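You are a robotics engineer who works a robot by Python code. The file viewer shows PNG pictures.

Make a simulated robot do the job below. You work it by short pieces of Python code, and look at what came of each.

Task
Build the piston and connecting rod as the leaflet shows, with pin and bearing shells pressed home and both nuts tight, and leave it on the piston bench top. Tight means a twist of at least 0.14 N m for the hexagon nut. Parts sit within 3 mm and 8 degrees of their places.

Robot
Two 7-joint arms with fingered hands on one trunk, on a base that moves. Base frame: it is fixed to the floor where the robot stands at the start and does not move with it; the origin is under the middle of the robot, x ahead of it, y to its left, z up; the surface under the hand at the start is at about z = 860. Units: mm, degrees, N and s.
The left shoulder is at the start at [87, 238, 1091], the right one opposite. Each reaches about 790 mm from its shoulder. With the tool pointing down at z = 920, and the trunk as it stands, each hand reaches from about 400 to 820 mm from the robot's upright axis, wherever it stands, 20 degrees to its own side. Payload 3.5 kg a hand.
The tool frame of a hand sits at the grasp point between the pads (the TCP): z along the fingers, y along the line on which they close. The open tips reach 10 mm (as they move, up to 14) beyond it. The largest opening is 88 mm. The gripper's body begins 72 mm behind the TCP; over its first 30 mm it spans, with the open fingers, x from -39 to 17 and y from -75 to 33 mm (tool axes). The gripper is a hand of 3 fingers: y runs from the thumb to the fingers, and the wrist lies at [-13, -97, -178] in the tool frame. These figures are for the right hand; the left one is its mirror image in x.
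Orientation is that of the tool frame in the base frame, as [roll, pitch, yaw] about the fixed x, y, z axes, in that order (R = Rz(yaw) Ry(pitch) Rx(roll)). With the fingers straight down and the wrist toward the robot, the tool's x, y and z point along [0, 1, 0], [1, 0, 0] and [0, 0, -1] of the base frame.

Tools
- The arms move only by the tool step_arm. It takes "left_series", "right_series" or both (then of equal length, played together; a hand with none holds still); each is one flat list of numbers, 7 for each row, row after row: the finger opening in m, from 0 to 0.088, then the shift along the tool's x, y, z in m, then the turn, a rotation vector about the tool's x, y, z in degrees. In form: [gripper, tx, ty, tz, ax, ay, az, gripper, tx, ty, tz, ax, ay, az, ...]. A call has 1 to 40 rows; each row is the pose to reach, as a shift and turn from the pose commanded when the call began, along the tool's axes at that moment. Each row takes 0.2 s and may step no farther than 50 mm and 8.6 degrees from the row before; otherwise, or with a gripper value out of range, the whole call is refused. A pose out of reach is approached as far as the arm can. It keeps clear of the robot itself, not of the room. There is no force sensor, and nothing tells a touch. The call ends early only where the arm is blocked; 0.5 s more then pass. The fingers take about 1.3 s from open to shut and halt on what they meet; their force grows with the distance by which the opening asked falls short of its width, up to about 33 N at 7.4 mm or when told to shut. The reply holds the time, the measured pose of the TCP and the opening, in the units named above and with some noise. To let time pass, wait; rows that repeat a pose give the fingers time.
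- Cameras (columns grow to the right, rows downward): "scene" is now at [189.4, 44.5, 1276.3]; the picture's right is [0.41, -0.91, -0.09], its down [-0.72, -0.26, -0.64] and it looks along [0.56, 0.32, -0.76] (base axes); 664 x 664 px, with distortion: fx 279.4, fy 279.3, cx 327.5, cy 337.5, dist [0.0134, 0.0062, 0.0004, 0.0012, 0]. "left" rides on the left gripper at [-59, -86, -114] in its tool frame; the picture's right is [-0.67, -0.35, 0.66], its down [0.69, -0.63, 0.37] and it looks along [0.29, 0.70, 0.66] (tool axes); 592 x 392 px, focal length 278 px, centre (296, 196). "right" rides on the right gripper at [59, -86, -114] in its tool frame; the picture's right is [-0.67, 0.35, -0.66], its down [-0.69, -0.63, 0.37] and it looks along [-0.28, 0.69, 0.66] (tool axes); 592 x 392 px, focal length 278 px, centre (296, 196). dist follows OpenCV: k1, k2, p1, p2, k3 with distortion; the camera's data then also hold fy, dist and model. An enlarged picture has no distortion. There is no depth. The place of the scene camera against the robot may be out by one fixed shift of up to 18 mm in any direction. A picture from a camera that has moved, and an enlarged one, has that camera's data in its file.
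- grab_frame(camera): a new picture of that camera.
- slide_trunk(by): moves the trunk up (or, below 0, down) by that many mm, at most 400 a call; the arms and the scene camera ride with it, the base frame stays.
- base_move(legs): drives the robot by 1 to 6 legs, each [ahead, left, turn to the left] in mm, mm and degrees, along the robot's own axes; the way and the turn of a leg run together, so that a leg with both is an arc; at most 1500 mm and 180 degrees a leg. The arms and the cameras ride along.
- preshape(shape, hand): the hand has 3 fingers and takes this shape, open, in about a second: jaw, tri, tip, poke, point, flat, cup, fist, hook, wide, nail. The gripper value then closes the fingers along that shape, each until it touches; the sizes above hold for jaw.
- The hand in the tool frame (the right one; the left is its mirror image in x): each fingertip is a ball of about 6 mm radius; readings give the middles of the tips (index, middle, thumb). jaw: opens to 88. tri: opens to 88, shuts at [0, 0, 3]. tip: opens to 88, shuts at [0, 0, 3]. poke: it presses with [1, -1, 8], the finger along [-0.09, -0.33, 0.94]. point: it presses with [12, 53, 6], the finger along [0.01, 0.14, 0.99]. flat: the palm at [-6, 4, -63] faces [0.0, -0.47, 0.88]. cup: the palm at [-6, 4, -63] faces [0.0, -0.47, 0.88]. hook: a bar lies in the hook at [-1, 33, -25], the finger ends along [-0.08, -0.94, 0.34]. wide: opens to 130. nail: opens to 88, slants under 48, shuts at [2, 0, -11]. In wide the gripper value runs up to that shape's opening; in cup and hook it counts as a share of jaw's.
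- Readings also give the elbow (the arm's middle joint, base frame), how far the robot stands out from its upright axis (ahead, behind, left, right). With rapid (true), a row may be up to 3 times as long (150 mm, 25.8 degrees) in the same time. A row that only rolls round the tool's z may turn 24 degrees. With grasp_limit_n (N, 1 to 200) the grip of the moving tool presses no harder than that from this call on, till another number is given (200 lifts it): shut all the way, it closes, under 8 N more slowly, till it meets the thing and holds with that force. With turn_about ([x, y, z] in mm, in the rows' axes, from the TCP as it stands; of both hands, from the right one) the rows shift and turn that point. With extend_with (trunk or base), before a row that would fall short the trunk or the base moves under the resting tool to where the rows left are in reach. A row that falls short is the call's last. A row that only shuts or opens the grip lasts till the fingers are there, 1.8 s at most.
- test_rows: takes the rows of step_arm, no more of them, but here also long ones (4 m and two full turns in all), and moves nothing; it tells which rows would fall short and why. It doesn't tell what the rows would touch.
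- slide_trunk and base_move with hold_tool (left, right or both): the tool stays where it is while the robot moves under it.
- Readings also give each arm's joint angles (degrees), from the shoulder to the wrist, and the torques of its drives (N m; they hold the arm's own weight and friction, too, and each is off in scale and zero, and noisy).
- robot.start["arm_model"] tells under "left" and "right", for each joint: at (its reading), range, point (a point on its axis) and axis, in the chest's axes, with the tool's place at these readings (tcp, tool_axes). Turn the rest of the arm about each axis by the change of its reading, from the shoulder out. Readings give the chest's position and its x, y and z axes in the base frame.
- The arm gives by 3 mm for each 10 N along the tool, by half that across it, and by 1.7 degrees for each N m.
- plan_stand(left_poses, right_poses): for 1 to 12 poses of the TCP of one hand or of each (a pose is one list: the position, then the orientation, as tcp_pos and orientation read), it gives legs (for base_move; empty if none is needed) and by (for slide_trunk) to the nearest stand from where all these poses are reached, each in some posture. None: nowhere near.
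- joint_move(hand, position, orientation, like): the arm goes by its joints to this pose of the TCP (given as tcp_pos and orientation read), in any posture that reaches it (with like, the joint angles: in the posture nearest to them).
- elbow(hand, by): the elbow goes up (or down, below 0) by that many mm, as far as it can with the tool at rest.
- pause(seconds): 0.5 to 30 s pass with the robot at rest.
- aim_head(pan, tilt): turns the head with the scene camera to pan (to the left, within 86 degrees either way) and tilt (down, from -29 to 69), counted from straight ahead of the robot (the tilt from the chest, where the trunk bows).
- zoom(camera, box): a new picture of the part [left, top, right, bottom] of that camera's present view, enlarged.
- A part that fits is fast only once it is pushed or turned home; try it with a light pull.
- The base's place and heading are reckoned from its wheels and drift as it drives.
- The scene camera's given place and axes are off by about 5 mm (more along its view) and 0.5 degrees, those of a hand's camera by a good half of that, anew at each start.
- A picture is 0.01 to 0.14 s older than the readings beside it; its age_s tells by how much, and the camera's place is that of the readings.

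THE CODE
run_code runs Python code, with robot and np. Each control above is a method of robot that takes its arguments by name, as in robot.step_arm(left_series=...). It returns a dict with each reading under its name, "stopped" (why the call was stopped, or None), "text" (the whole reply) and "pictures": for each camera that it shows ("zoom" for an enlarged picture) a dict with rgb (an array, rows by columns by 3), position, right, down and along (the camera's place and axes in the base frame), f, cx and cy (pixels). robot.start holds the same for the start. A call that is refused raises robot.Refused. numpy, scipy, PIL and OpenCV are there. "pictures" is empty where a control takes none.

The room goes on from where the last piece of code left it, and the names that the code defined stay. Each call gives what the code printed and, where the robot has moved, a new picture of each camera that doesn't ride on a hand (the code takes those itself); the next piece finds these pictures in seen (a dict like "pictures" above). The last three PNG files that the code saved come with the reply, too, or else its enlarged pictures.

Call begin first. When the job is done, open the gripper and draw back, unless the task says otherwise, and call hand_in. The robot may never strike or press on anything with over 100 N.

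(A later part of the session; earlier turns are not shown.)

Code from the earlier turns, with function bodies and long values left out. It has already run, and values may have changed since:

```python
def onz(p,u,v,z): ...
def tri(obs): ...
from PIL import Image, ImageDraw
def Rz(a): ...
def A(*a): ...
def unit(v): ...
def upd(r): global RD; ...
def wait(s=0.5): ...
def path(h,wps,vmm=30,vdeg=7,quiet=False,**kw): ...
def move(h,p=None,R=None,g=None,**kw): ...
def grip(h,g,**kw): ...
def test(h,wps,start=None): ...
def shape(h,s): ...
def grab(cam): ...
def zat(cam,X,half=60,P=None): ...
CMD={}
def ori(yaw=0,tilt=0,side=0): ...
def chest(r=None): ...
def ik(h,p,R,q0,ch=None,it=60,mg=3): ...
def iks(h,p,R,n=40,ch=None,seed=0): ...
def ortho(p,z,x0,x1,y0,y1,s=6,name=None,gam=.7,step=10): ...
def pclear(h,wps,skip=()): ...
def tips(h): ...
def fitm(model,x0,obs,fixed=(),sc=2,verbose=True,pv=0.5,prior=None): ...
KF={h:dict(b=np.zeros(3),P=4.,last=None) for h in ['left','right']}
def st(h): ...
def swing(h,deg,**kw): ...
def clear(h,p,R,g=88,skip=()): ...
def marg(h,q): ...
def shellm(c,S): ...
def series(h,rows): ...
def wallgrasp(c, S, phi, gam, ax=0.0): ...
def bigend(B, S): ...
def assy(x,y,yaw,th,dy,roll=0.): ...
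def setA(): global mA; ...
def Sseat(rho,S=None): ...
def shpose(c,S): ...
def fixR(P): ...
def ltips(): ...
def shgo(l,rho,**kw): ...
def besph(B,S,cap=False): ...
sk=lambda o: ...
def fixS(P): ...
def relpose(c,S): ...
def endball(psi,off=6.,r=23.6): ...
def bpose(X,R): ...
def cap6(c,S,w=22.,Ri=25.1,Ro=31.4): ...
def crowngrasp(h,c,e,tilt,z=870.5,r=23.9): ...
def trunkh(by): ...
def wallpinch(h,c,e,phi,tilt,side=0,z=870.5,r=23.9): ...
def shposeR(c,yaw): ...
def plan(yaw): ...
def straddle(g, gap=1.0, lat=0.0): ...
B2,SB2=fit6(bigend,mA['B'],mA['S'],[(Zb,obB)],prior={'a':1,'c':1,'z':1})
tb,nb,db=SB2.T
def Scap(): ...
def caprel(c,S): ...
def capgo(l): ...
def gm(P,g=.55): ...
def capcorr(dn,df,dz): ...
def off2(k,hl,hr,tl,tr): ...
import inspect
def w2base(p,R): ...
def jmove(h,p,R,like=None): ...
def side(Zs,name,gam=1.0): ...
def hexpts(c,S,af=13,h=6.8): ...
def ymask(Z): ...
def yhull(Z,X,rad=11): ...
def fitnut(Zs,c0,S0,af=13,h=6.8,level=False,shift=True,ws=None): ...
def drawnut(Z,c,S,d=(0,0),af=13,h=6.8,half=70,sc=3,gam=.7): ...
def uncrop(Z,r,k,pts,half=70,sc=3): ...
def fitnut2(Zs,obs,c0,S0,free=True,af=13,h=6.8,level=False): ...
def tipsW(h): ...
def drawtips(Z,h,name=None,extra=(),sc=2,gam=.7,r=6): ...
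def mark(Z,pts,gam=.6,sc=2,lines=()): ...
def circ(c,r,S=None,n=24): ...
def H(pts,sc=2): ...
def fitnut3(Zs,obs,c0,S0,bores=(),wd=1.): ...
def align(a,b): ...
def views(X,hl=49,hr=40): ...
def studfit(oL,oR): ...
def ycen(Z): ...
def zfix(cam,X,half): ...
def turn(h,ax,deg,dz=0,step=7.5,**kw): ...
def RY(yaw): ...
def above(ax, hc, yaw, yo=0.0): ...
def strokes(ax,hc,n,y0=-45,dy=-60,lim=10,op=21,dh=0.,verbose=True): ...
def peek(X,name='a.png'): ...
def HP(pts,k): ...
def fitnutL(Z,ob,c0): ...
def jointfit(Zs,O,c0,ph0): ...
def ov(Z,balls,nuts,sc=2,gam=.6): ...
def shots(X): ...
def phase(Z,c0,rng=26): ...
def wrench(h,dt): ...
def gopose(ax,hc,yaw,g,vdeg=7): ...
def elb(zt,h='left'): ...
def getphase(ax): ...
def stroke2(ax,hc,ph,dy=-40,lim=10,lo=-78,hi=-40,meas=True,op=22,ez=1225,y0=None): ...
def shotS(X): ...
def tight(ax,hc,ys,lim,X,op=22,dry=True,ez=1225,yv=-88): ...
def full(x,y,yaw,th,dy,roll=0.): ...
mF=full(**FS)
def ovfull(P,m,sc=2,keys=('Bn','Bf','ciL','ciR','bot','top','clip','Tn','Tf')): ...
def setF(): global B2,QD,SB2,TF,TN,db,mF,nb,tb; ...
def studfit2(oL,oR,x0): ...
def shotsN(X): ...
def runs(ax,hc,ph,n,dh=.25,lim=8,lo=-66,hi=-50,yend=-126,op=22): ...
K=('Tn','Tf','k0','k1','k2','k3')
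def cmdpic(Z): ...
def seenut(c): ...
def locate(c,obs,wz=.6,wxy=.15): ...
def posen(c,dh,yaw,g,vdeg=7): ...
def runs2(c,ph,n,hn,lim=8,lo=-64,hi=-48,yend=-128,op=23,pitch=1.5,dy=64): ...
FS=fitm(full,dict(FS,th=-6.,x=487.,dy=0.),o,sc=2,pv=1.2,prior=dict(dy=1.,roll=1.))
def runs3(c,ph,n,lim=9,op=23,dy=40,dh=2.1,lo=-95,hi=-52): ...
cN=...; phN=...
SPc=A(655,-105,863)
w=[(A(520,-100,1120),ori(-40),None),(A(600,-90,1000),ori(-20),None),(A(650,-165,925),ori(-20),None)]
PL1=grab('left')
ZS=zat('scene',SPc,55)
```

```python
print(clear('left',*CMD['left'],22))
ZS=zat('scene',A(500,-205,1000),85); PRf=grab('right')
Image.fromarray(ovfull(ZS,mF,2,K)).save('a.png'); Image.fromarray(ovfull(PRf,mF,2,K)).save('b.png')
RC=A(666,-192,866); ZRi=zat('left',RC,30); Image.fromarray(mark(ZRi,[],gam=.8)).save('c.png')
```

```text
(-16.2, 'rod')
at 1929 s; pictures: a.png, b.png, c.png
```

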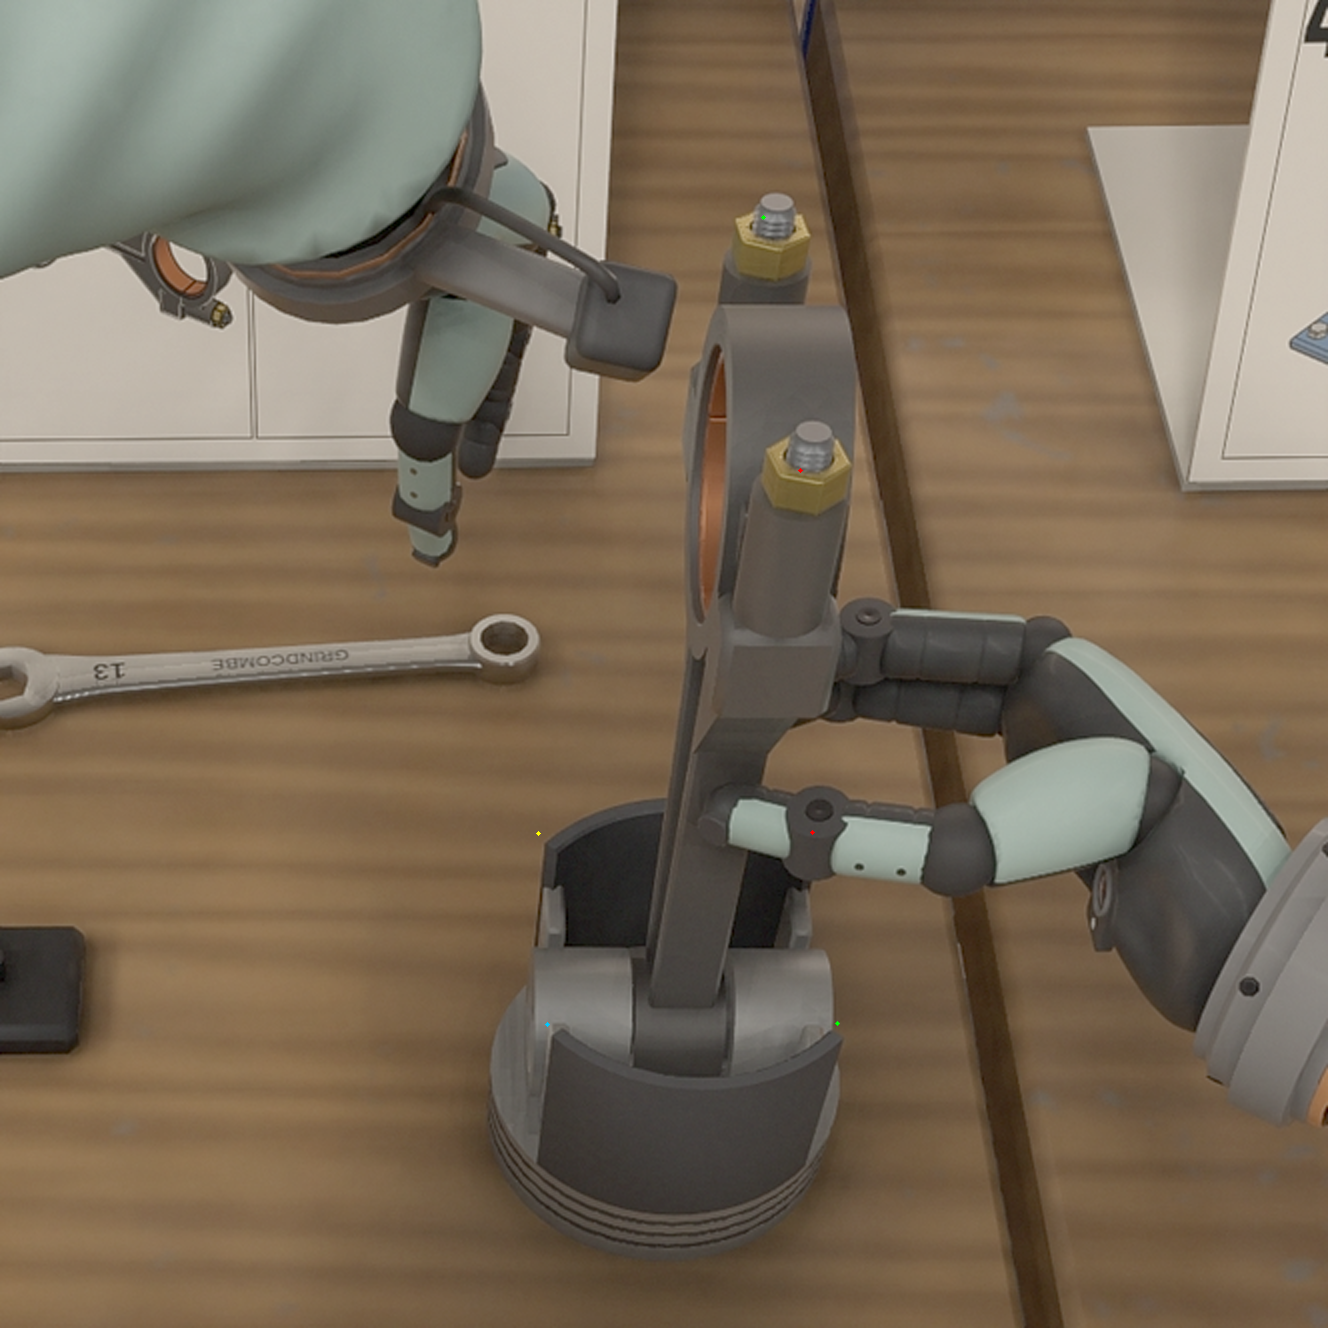

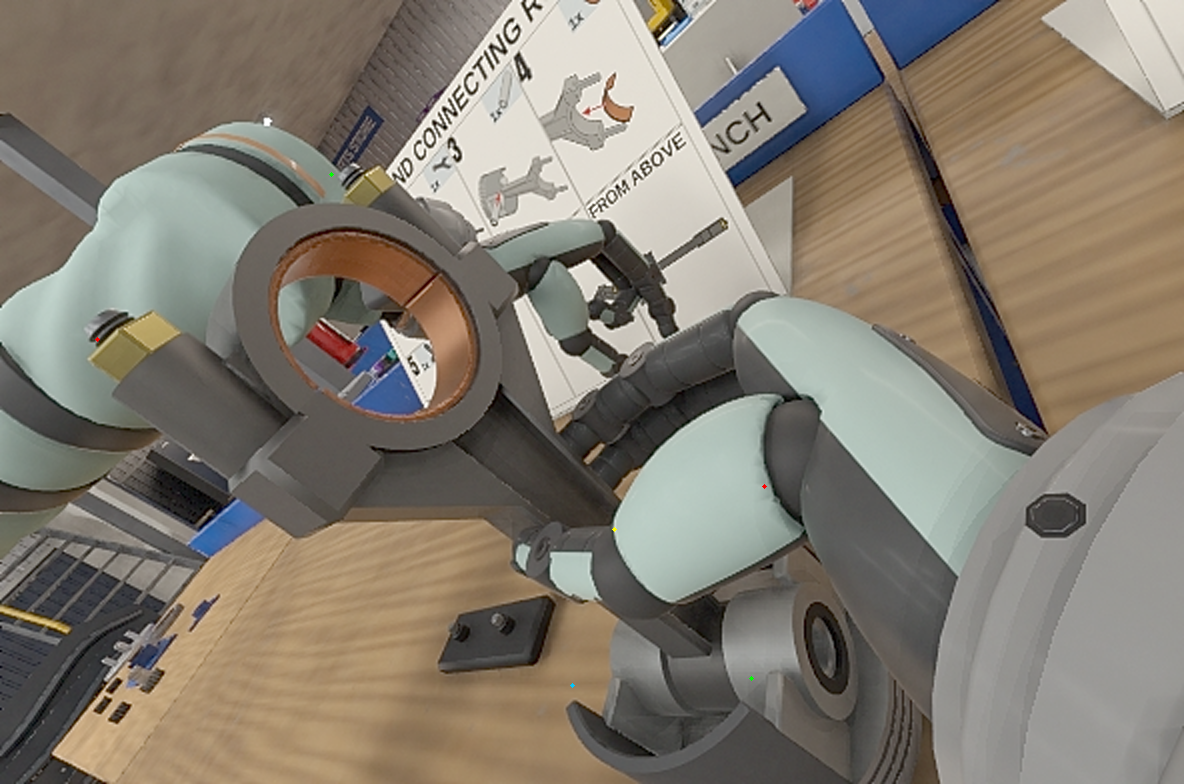

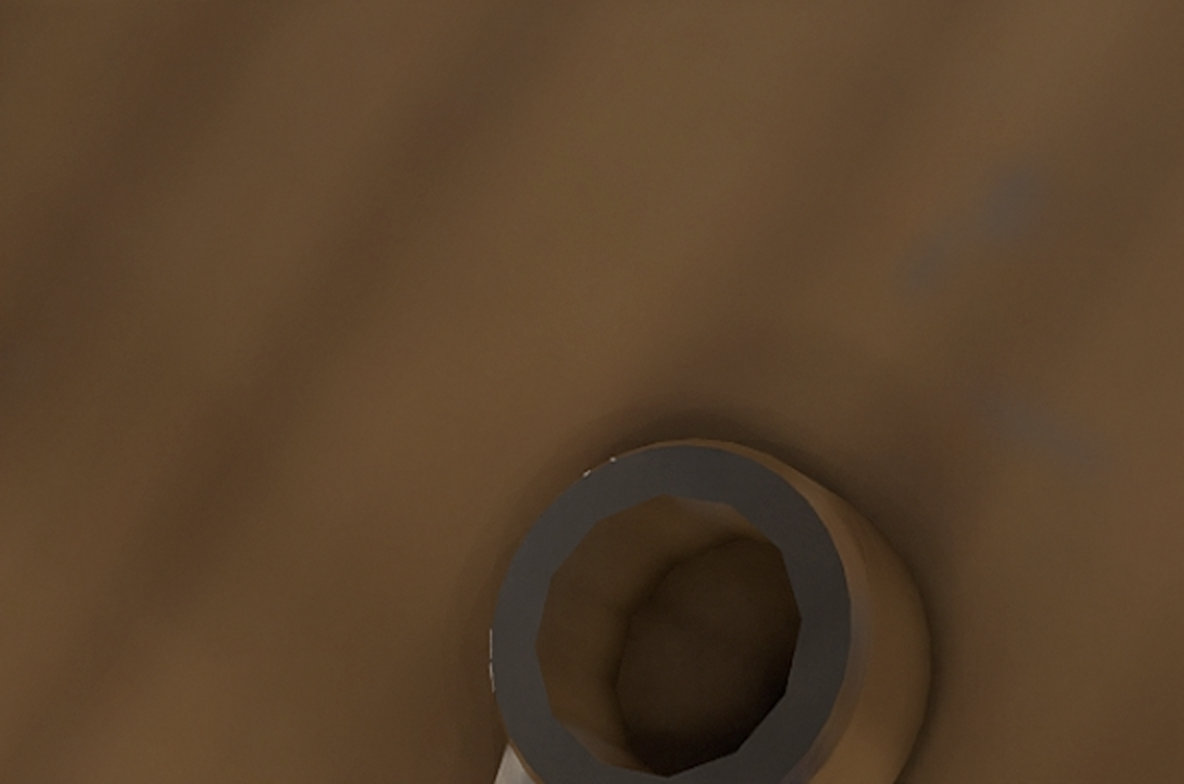

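```python
ZRi=zat('left',onz(PL1,*H((746,481)),868),30)
w=[(A(652,-120,925),ori(-20),None),(A(640,-10,915),ori(-20),None)]
print(test('left',w),clear('left',*w[0][:2],22),clear('left',*w[1][:2],22))
path('left',w,vmm=20,quiet=True); wait(.6); st('left')
ZS=zat('scene',SPc,55)
OE=onz(ZS,*H((310,305+400)),865); RC=onz(ZS,*H((1069,235+400)),868); print(OE,RC)
PL2=grab('left'); ZO1=zat('left',OE,36); Image.fromarray(mark(ZO1,[],gam=.8)).save('a.png')
w=[(A(640,-25,915),ori(-75),None)]; assert pclear('left',w)[0]>5
path('left',w,vmm=20,quiet=True); wait(.6); st('left')
ZO2=zat('left',OE,36); Image.fromarray(mark(ZO2,[],gam=.8)).save('b.png'); PL3=grab('left'); Image.fromarray(mark(PL3,[],gam=.8)).save('c.png')
```

```text
every row is in reach
left fingertips at the last pose, as now bent (base frame): [[630.0, 332.0, 911.0], [611.0, 344.0, 954.0], [595.0, 338.0, 913.0]] (26.6, 'rod') (34.1, 'span')
left p [640.07 -10.14 915.28] z [-0. -0. -1.] y [ 0.94 -0.34 -0.  ] open 22.2 err [ 0.29 -0.15  0.6 ] filt [ 0.07 -0.14  0.28] [-0.09  0.03 -0.1 ] q [81, 44, -76, 76, 79, -57, 54]
[643.79 -34.42 865.  ] [ 657.38 -183.95  868.  ]
left p [640.6  -24.51 915.38] z [-0.01  0.   -1.  ] y [ 0.26 -0.97 -0.  ] open 22.2 err [0.73 0.64 0.3 ] filt [0.6  0.49 0.38] [0.02 0.32 0.2 ] q [78, 31, -57, 44, 124, -76, -35]
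at 1934 s; pictures: scene, a.png, b.png, c.png
```

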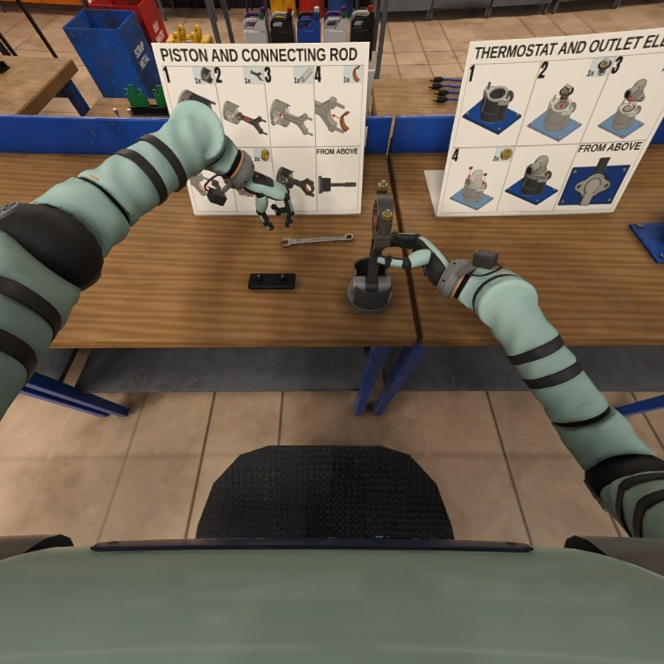

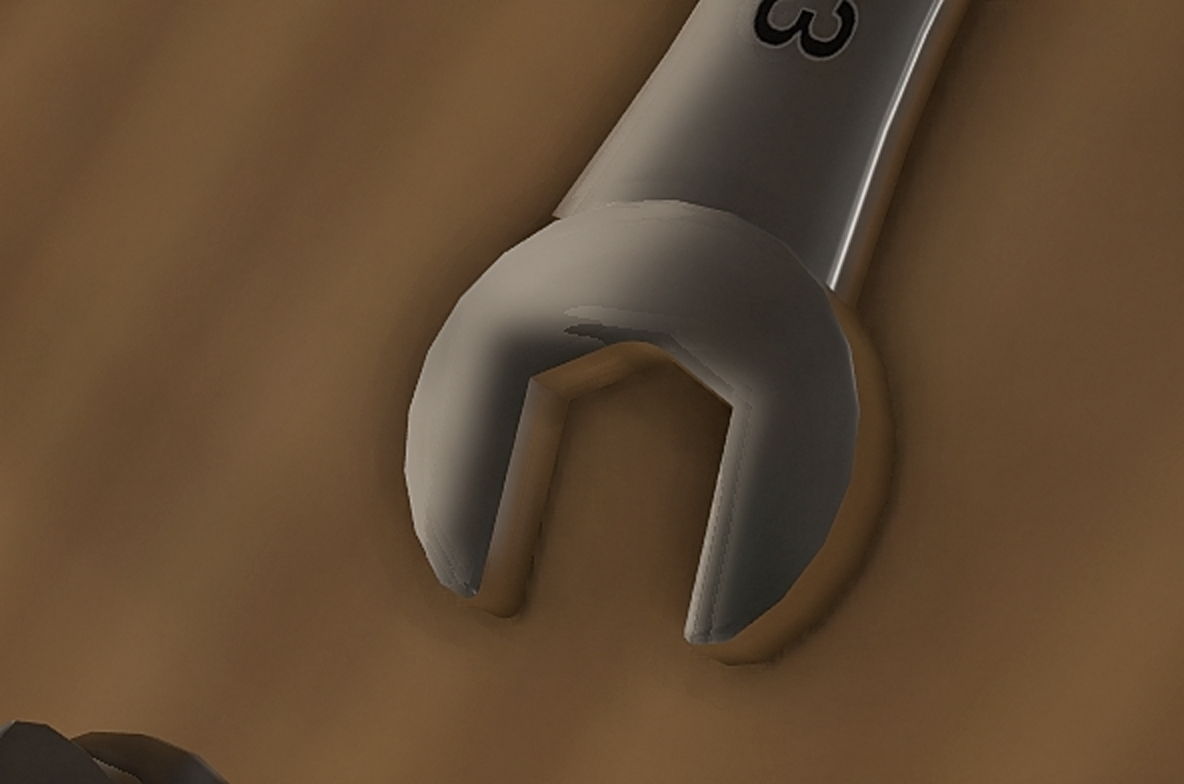

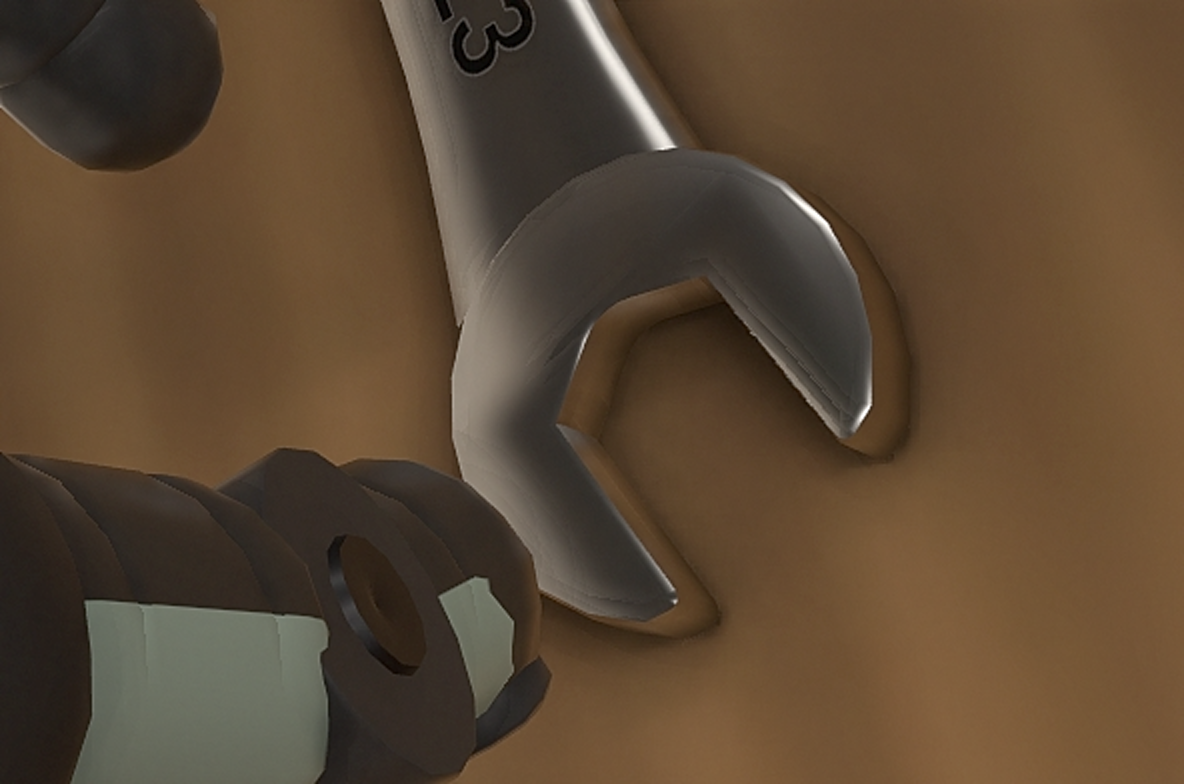

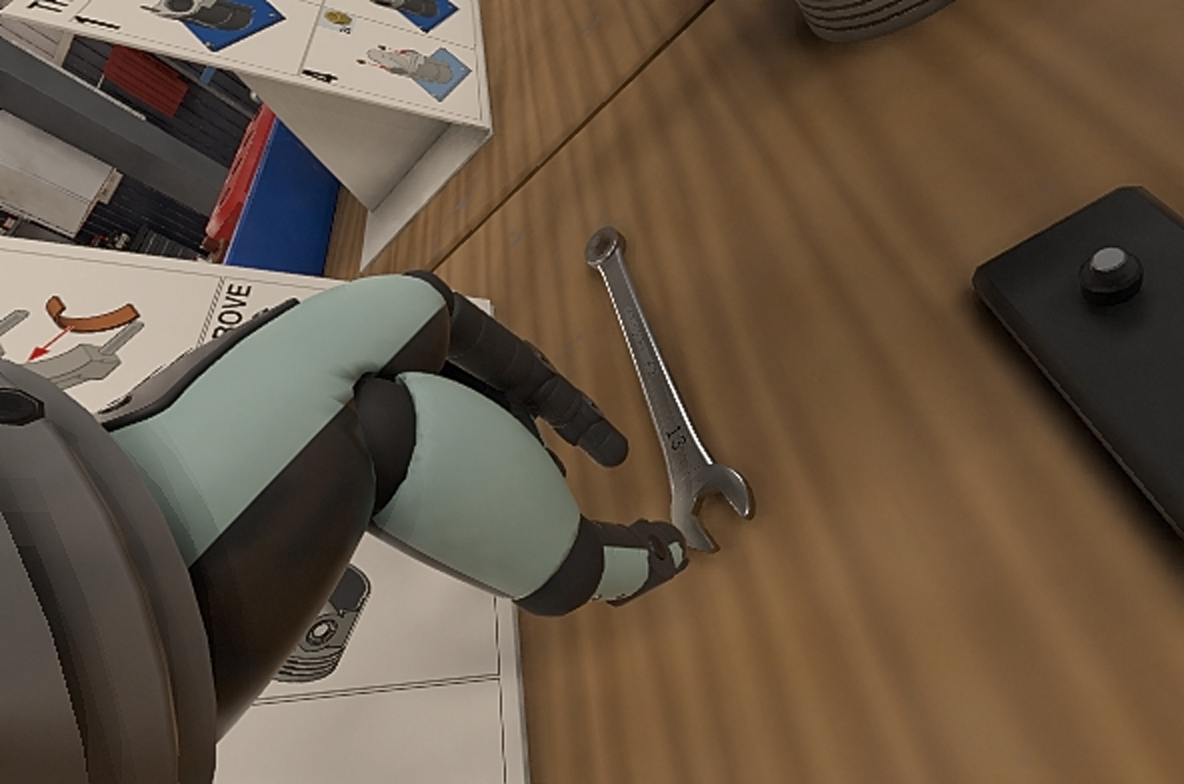

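```python
pts=dict(cf=((532,379),(558,425)),cn=((734,405),(707,277)),tf=((480,594),(678,599)),tn=((686,636),(843,438)),cfb=((567,401),(598,440)),tfb=((522,610),(720,621)),th=((640,341),(606,308)))
SP={}
for k,(a,b) in pts.items():
    SP[k],e=tri([(ZO1,*H(a)),(ZO2,*H(b))]); print(k,SP[k],e)
print('gap',np.linalg.norm(SP['cf']-SP['cn']),np.linalg.norm(SP['tf']-SP['tn']),'len',np.linalg.norm(SP['cf']-SP['tf']),np.linalg.norm(SP['cn']-SP['tn']))
jd=unit(SP['tf']+SP['tn']-SP['cf']-SP['cn']); print('jaw dir',jd,np.degrees(np.arctan2(jd[1],jd[0])))
print(tri([(PL1,*H((746,481))),(PL3,*H((603,243))),(ZS,*H((1069,635)))]))
for nm,Z in (('a.png',PL1),('b.png',PL2),('c.png',ZS)):
    pass
im=ortho if 'ortho' in globals() else None
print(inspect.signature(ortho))
```

```text
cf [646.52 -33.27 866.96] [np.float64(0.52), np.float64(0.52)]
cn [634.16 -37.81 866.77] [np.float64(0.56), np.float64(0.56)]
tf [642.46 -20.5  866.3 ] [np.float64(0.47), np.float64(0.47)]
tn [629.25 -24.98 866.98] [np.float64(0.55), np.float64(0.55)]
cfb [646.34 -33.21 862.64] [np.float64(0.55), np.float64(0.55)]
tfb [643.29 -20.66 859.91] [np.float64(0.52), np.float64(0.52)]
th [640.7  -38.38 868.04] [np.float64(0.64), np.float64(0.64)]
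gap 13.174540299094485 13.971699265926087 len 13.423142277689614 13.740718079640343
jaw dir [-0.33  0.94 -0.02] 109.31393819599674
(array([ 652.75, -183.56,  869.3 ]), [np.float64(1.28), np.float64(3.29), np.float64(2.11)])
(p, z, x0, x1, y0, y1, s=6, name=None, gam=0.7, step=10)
at 1934 s; pictures: none, as the robot has not moved
```

```python
try:
    ortho(PL2,865,620,680,-200,-10,s=7,name='a.png'); ortho(ZS,865,620,680,-200,-10,s=7,name='b.png'); ortho(PL1,865,620,680,-200,-10,s=7,name='c.png')
except Exception as e: print(e)
```

```text
at 1934 s; pictures: a.png, b.png, c.png
```

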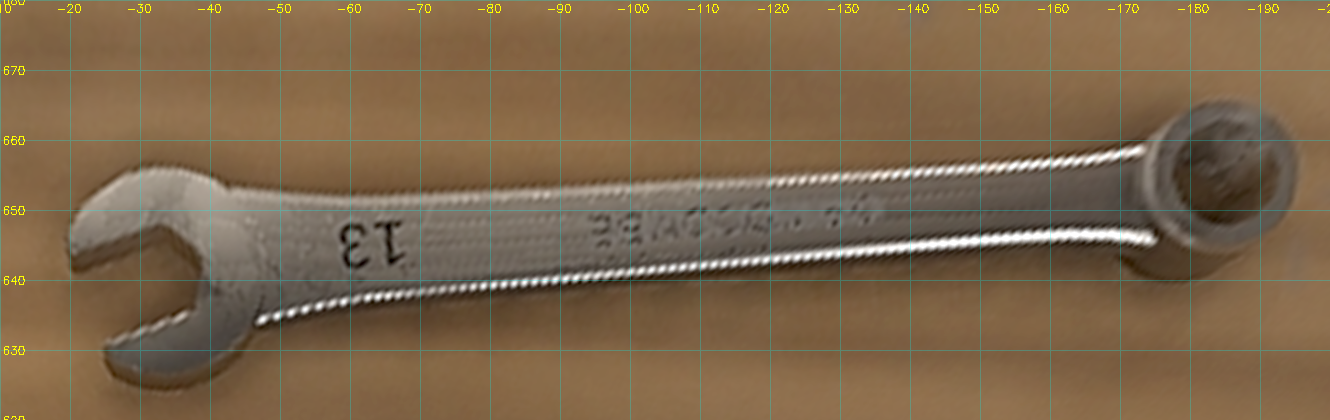

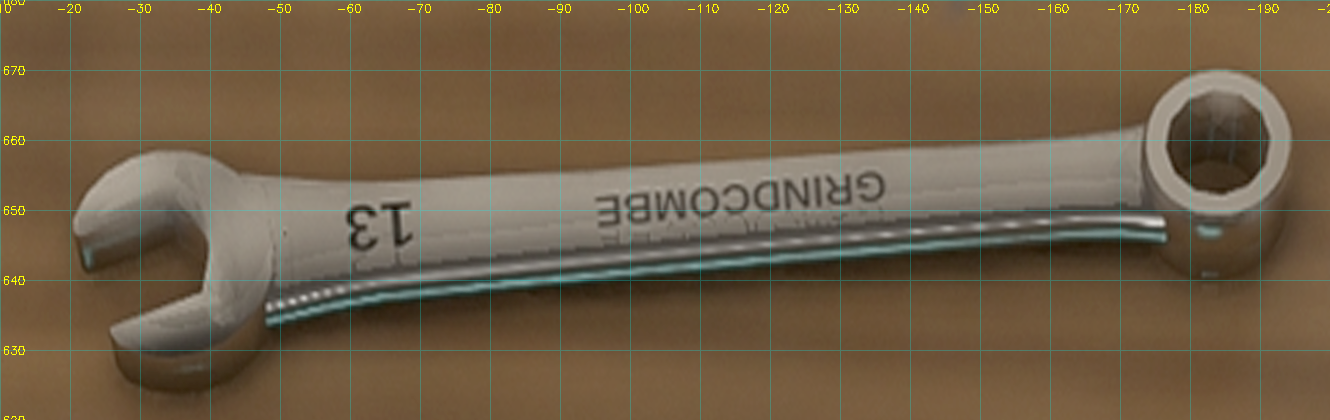

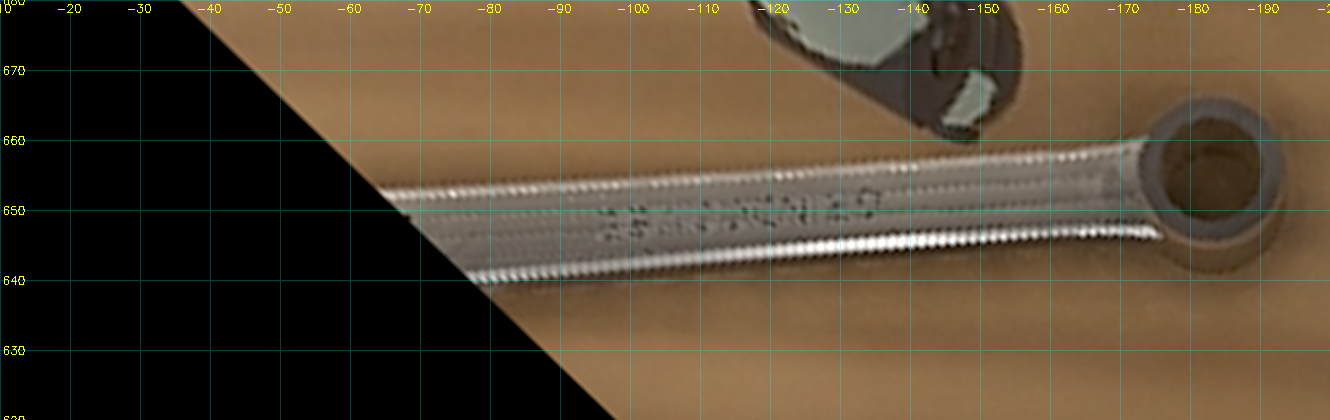

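```python
NFc=A(531,-216,1073); NNc=A(459,-215,1076)
def sp_pose(c,yaw,L=72):
    R=ori(yaw); return c-R@A(L,0,-6),R
p0=A(500,-130,1130)
for nm,c,yaws in (('far',NFc,(32,20,10,-148,-160,-170)),('near',NNc,(27,10,-33,-50,-93,-110,-153,-170))):
    for yaw in yaws:
        p,R=sp_pose(c,yaw)
        sol=sorted(iks('left',p,R,n=30),key=lambda q:-marg('left',q))
        solA=[q for q in sol if q[4]>30 and q[5]<0]
        print(nm,yaw,p.round(),len(sol),[(np.round(q).astype(int).tolist(),round(marg('left',q))) for q in (solA[:1]+sol[:1])])
```

```text
far 32 [ 569. -277. 1067.] 0 []
far 20 [ 556. -284. 1067.] 17 [([108, -5, -63, 41, 88, -115, 122], 18), ([120, -2, -94, 41, -125, 97, -121], 21)]
far 10 [ 544. -287. 1067.] 16 [([104, 0, -62, 53, 87, -114, 117], 23), ([104, 0, -62, 53, 87, -114, 117], 23)]
far -148 [ 493. -155. 1067.] 17 [([91, 13, -41, 46, 161, -147, -30], 3), ([115, 21, -108, 47, -53, 112, 35], 39)]
far -160 [ 506. -148. 1067.] 8 [([114, 10, -114, 26, -66, 137, 5], 24)]
far -170 [ 518. -145. 1067.] 0 []
near 27 [ 492. -279. 1070.] 10 [([116, 3, -80, 61, 114, -121, 148], 24), ([121, 3, -88, 61, -136, 113, -109], 26)]
near 10 [ 472. -286. 1070.] 19 [([109, 7, -71, 74, 102, -121, 138], 30), ([109, 7, -71, 74, 102, -121, 138], 30)]
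near -33 [ 420. -275. 1070.] 12 [([84, 8, -48, 98, 86, -123, 97], 31), ([84, 8, -48, 98, 86, -123, 97], 31)]
near -50 [ 404. -261. 1070.] 15 [([88, 19, -54, 104, 91, -101, 78], 40), ([88, 19, -54, 104, 91, -101, 78], 40)]
near -93 [ 387. -211. 1070.] 13 [([63, -3, -18, 102, 117, -148, 43], 16), ([136, 36, -116, 104, -23, 30, 123], 31)]
near -110 [ 391. -190. 1070.] 13 [([69, 10, -25, 97, 128, -133, 21], 31), ([121, 41, -101, 98, -44, 51, 111], 46)]
near -153 [ 426. -151. 1070.] 7 [([95, 28, -63, 73, -95, 120, 56], 44)]
near -170 [ 446. -144. 1070.] 8 [([121, 22, -111, 59, -56, 116, 17], 36)]
at 1934 s; pictures: none, as the robot has not moved
```

```python
ZSf=zat('scene',A(500,-205,1000),85); PRf=grab('right')
o=[(ZSf,'Tn',[(814,432)]),(ZSf,'Tf',[(777,203)]),(ZSf,'k0',[(553,1038)]),(ZSf,'k3',[(842,1040)]),(ZSf,'k1',[(546,846)]),(ZSf,'bot',[(665,1262),(550,1222),(780,1215)]),
   (PRf,'Tn',[(98,320)]),(PRf,'Tf',[(348,174)]),(PRf,'k3',[(744,706)]),(PRf,'k0',[(567,709)]),(PRf,'ciR',[(269,295),(330,229),(410,250),(478,350),(455,402),(400,424),(325,390)])]
FS=fitm(full,dict(FS,th=3.,x=484.),o,sc=2,pv=1.2,prior=dict(dy=1.,roll=1.)); setF()
for s in (1,-1):
    c=B2+s*36*tb+26.25*db; Z=zat('scene',c,55); print(s,c,phase(Z,c,rng=20))
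ch0=chest(); print(ch0)
for dx,dy in ((0,-50),(0,-80),(30,-60),(30,-80)):
    ch=(ch0[0]+[dx,dy,0],ch0[1])
    for c,yaw in ((NFc,34),(NFc,20),(NNc,27),(NNc,-33)):
        p,R=sp_pose(c,yaw); q,ok=ik('left',p,R,A(108,-5,-63,41,88,-115,122),ch); print(dx,dy,yaw,ok,q.round(),round(marg('left',q)))
    q,ok=ik('right',*CMD['right'],A(*RD['right_joint angles']),ch); print('  right',ok,q.round(),round(marg('right',q)))
    q,ok=ik('left',A(648,-103,865),ori(4.4),A(81,44,-76,76,79,-57,54),ch); print('  pick',ok,q.round(),round(marg('left',q)))
```

```text
x=479.13(0.88), y=-216.33(0.86), yaw=-1.09(0.12), th=4.12(0.05), dy=0.61(0.73), roll=-0.11(0.23)
rms [('Tn', 0.2), ('Tf', 0.34), ('k0', 0.14), ('k3', 0.72), ('k1', 0.43), ('bot', 1.07), ('Tn', 0.21), ('Tf', 0.84), ('k3', 0.95), ('k0', 1.47), ('ciR', 0.61)] views [[0.6, 0.2, -4.8], [-0.6, -0.2, -1.8]]
[ 489.9  -215.64 1048.1 ] [0.07 0.   1.  ] [ 528.39 -216.31 1081.42] [ 456.58 -214.93 1086.59]
1 [ 527.69 -216.31 1071.7 ] (np.float64(30.0), array([2., 5.]), 7.13)
-1 [ 455.88 -214.94 1076.87] (np.float64(44.5), array([-2. ,  5.5]), 6.21)
(array([   8.41, -125.89, 1173.  ]), array([[ 0.99,  0.  ,  0.12],
       [-0.  ,  1.  , -0.  ],
       [-0.12,  0.  ,  0.99]]))
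0 -50 34 True [ 105.    1.  -63.   46.   94. -128.  139.] 24
0 -50 20 True [ 102.    7.  -63.   61.   92. -123.  131.] 30
0 -50 27 True [ 103.   10.  -66.   76.  112. -142.  161.] 11
0 -50 -33 True [  88.   23.  -55.  108.   92. -112.   99.] 36
  right True [ 20.  28. -21. 111.  74. -34.  71.] 33
  pick True [ 81.  29. -80.  65.  67. -69.  90.] 52
0 -80 34 True [ 101.    8.  -63.   57.   98. -132.  144.] 28
0 -80 20 True [  99.   13.  -63.   69.   94. -126.  133.] 36
0 -80 27 True [ 102.   16.  -67.   83.  114. -142.  163.] 9
0 -80 -33 True [  86.   28.  -53.  113.   93. -113.   98.] 31
  right True [ 21.  23. -23. 110.  67. -35.  76.] 34
  pick True [ 79.  34. -80.  68.  67. -67.  89.] 57
30 -60 34 True [ 102.    7.  -64.   61.  104. -138.  153.] 19
30 -60 20 True [ 100.   11.  -64.   73.   99. -131.  142.] 30
30 -60 27 True [ 106.   14.  -70.   85.  119. -142.  169.] 3
30 -60 -33 True [  88.   24.  -55.  115.   95. -117.  106.] 29
  right True [ 16.  26. -22. 117.  67. -35.  76.] 27
  pick True [ 79.  35. -81.  77.  65. -73.  98.] 58
30 -80 34 True [ 101.   11.  -65.   67.  106. -140.  155.] 17
30 -80 20 True [  98.   15.  -63.   78.  100. -133.  143.] 29
30 -80 27 True [ 106.   18.  -72.   90.  120. -139.  169.] 3
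30 -80 -33 True [  86.   27.  -54.  118.   96. -117.  106.] 26
  right True [ 16.  23. -23. 116.  63. -37.  78.] 28
  pick True [ 78.  38. -81.  79.  65. -72.  96.] 61
at 1934 s; pictures: 3619_zoom.png, 3622_zoom.png, 3624_zoom.png
```

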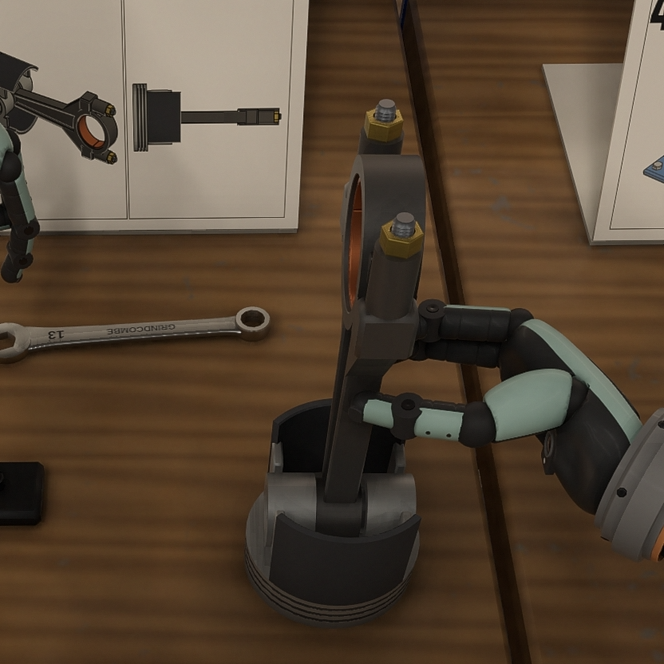

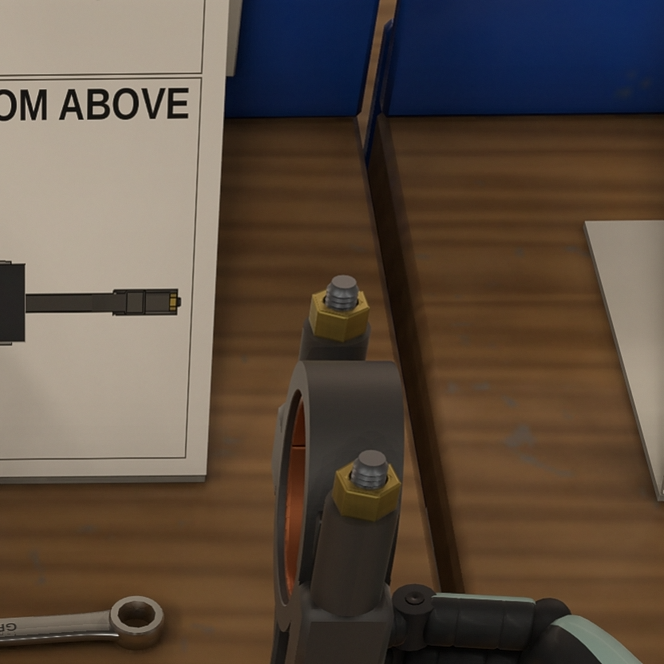

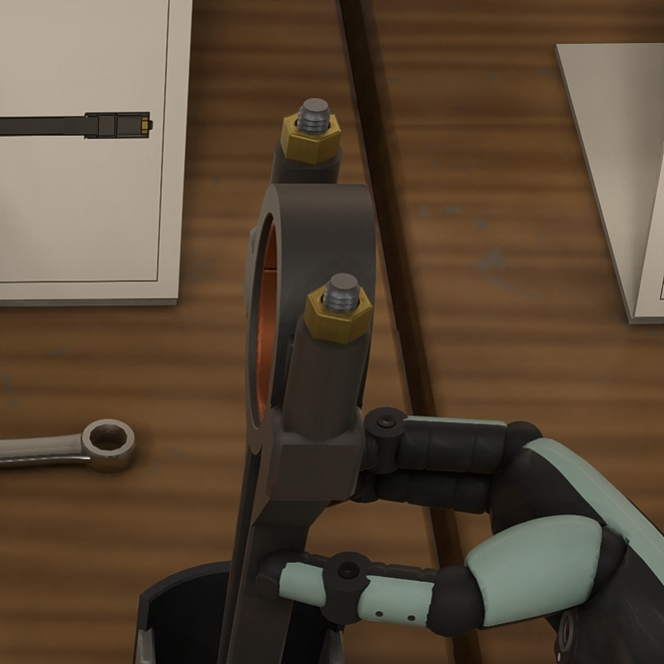

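```python
ims=[]
for s in (1,-1):
    c=B2+s*36*tb+26.25*db; Z=zat('scene',c,55); f=phase(Z,c,rng=20); print(f)
    ims.append(np.concatenate([drawnut(Z,c,SB2@Rz(a),f[1],13,6.5,half=50,sc=4,gam=.6) for a in (f[0],45)],1))
    if s==1: raw=mark(Z,[],sc=4)[4*272:4*372,4*290:4*390]
    else: raw2=mark(Z,[],sc=4)[4*272:4*372,4*290:4*390]
Image.fromarray(np.concatenate([np.concatenate([raw,ims[0]],1),np.concatenate([raw2,ims[1]],1)],0)).save('a.png')
```

```text
(np.float64(31.0), array([2., 5.]), 7.15)
(np.float64(44.5), array([-2. ,  5.5]), 6.16)
at 1934 s; pictures: a.png
```

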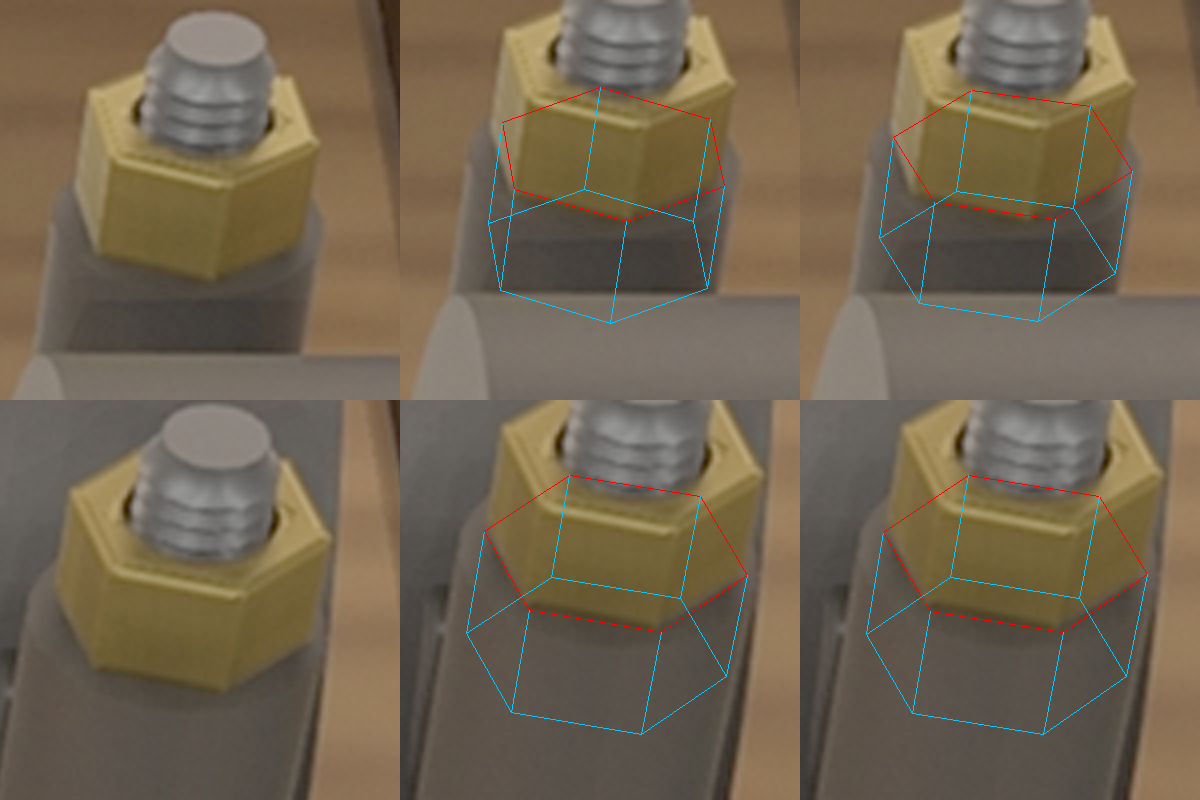

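```python
def UC(pts,dy=0): return (np.array(pts,float)-[0,dy])/4+[290,272]-.5
for s,ob in ((1,(UC([(90,89),(108,158),(228,183),(318,143),(293,78)]),UC([(76,190),(99,255),(214,280),(303,240)]))),(-1,(UC([(70,496),(110,578),(240,597),(329,540),(287,458)],400),UC([(57,575),(95,665),(224,690),(312,632)],400)))):
    c=B2+s*36*tb+26.25*db; Z=zat('scene',c,55)
    x,ph_,cost=fitnutL(Z,ob,c+A(4,0,4)); print(s,x,ph_,cost,x-c)
for yaw in (30,27,24,21):
    p,R=sp_pose(NFc-[4,0,0],yaw); q,ok=ik('left',p,R,A(108,-5,-63,41,88,-115,122)); print(yaw,ok,q.round(),round(marg('left',q)))
```

```text
1 [ 536.82 -218.26 1070.87] 36.36969283068022 2.5328864071770387 [ 9.13 -1.95 -0.82]
-1 [ 468.48 -217.59 1072.42] 42.456948964583496 16.55013183523106 [12.59 -2.65 -4.45]
30 True [ 112.  -12.  -63.   24.   88. -114.  123.] 11
27 True [ 110.   -9.  -63.   31.   89. -116.  125.] 14
24 True [ 109.   -7.  -63.   37.   89. -116.  124.] 16
21 True [ 108.   -5.  -63.   41.   89. -116.  124.] 18
at 1934 s; pictures: 3630_zoom.png, 3632_zoom.png
```

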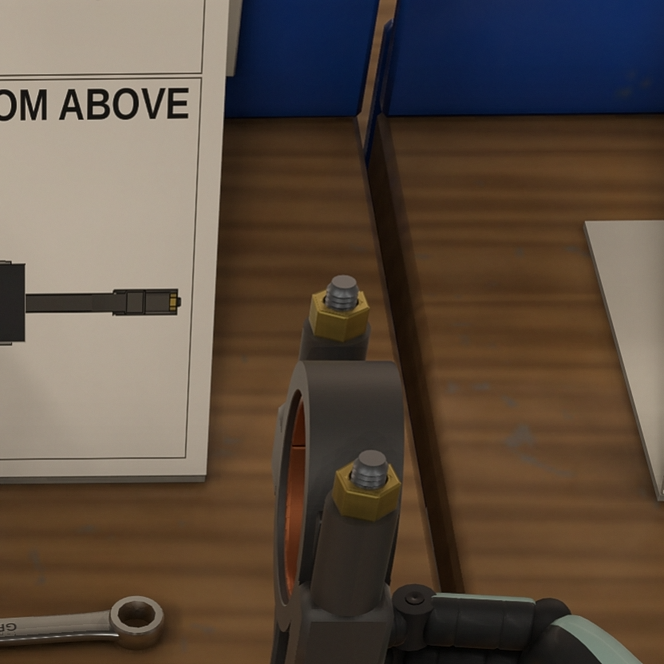

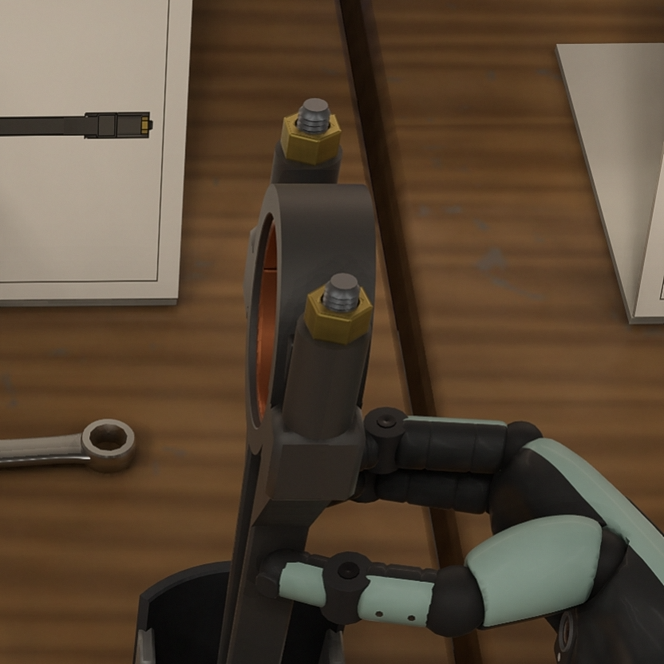

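```python
swing('right',-FS['th'],quiet=True); FS['th']=0.; setF()
shape('left','nail'); grip('left',23)
SG=A(647.6,-102,863.5); RS=ori(4.4)
def nailpose(X,R): return X-R@A(-2,0,-11)
w=[(nailpose(SG+[0,20,50],RS),RS,23),(nailpose(SG+[0,0,20],RS),RS,23)]
c=pclear('left',w,skip=('span',)); t=test('left',w); print(c,t)
print([clear('left',p,R,23,('span',)) for p,R,g in w], clear('left',nailpose(SG,RS),RS,23,('span','table')))
```

```text
[ 479.14 -215.44 1048.49] [0. 0. 1.] [ 515.14 -216.05 1084.49] [ 443.15 -214.68 1084.49]
left p [640.53 -24.37 915.49] z [-0.  0. -1.] y [ 0.26 -0.97 -0.  ] open 23.0 err [0.45 0.79 0.6 ] filt [0.53 0.63 0.49] [ 0.1   0.03 -0.  ] q [77, 31, -57, 44, 124, -77, -35]
(1.5, 'table') every row is in reach
left fingertips at the last pose, as now bent (base frame): [[652.0, 250.0, 884.0], [630.0, 255.0, 912.0], [619.0, 243.0, 885.0]]
[(29.0, 'rod'), (1.5, 'table')] (33.2, 'piston')
at 1938 s; pictures: scene
```

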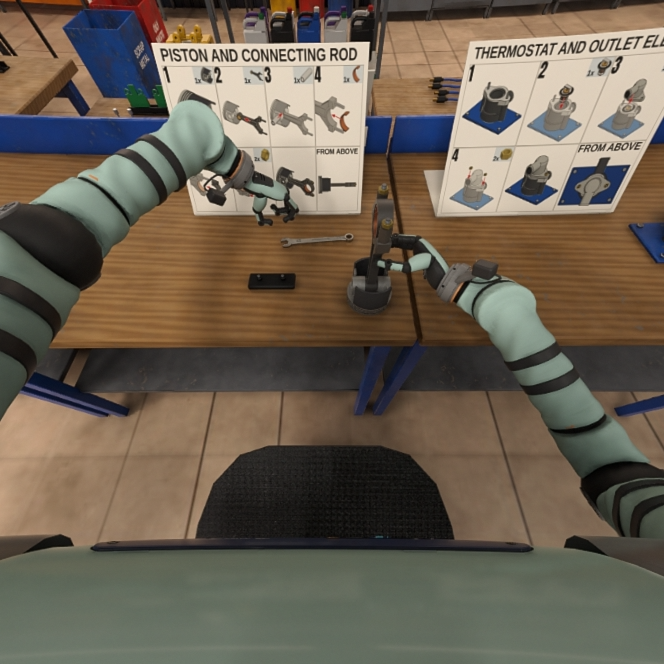

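```python
assert pclear('left',w,skip=('span','table'))[0]>15
path('left',w,vmm=15,quiet=True); wait(.5); st('left')
move('left',nailpose(SG+[0,0,12],RS)-KF['left']['b'],RS,vmm=4,quiet=True); wait(.6); st('left'); print(tips('left').tolist(),tipsW('left'))
Z=zat('left',SG,60); drawtips(Z,'left','a.png',[SG[None],SG+[[1.2,-15,1.5],[-1.2,15,1.5]]])
ZR=zat('right',SG+[0,0,8],30); Image.fromarray(mark(ZR,[SG])).save('b.png')
ZS=zat('scene',SG,55); Image.fromarray(mark(ZS,[SG],sc=2)[400:900,400:900]).save('c.png')
```

```text
left p [ 646.18 -100.82  871.91] z [-0.  0. -1.] y [ 1.    0.08 -0.  ] open 22.3 err [-1.33 -0.79 -0.5 ] filt [-1.26 -0.82 -0.59] [0.18 0.21 0.  ] q [86, 22, -85, 60, 71, -70, 94]
left p [ 647.85 -100.09  865.29] z [-0.  0. -1.] y [ 1.    0.08 -0.  ] open 22.3 err [-0.48 -1.18  1.41] filt [-0.86 -0.89  0.2 ] [0.18 0.21 0.  ] q [86, 22, -86, 58, 71, -68, 93]
[[-1.8, 17.2, -10.9], [8.3, -4.1, -39.4], [-2.8, -17.8, -10.7]] [[ 665.18 -100.6   876.13]
 [ 643.27  -92.25  904.74]
 [ 630.36 -104.28  876.05]]
at 1943 s; pictures: scene, a.png, b.png, c.png
```

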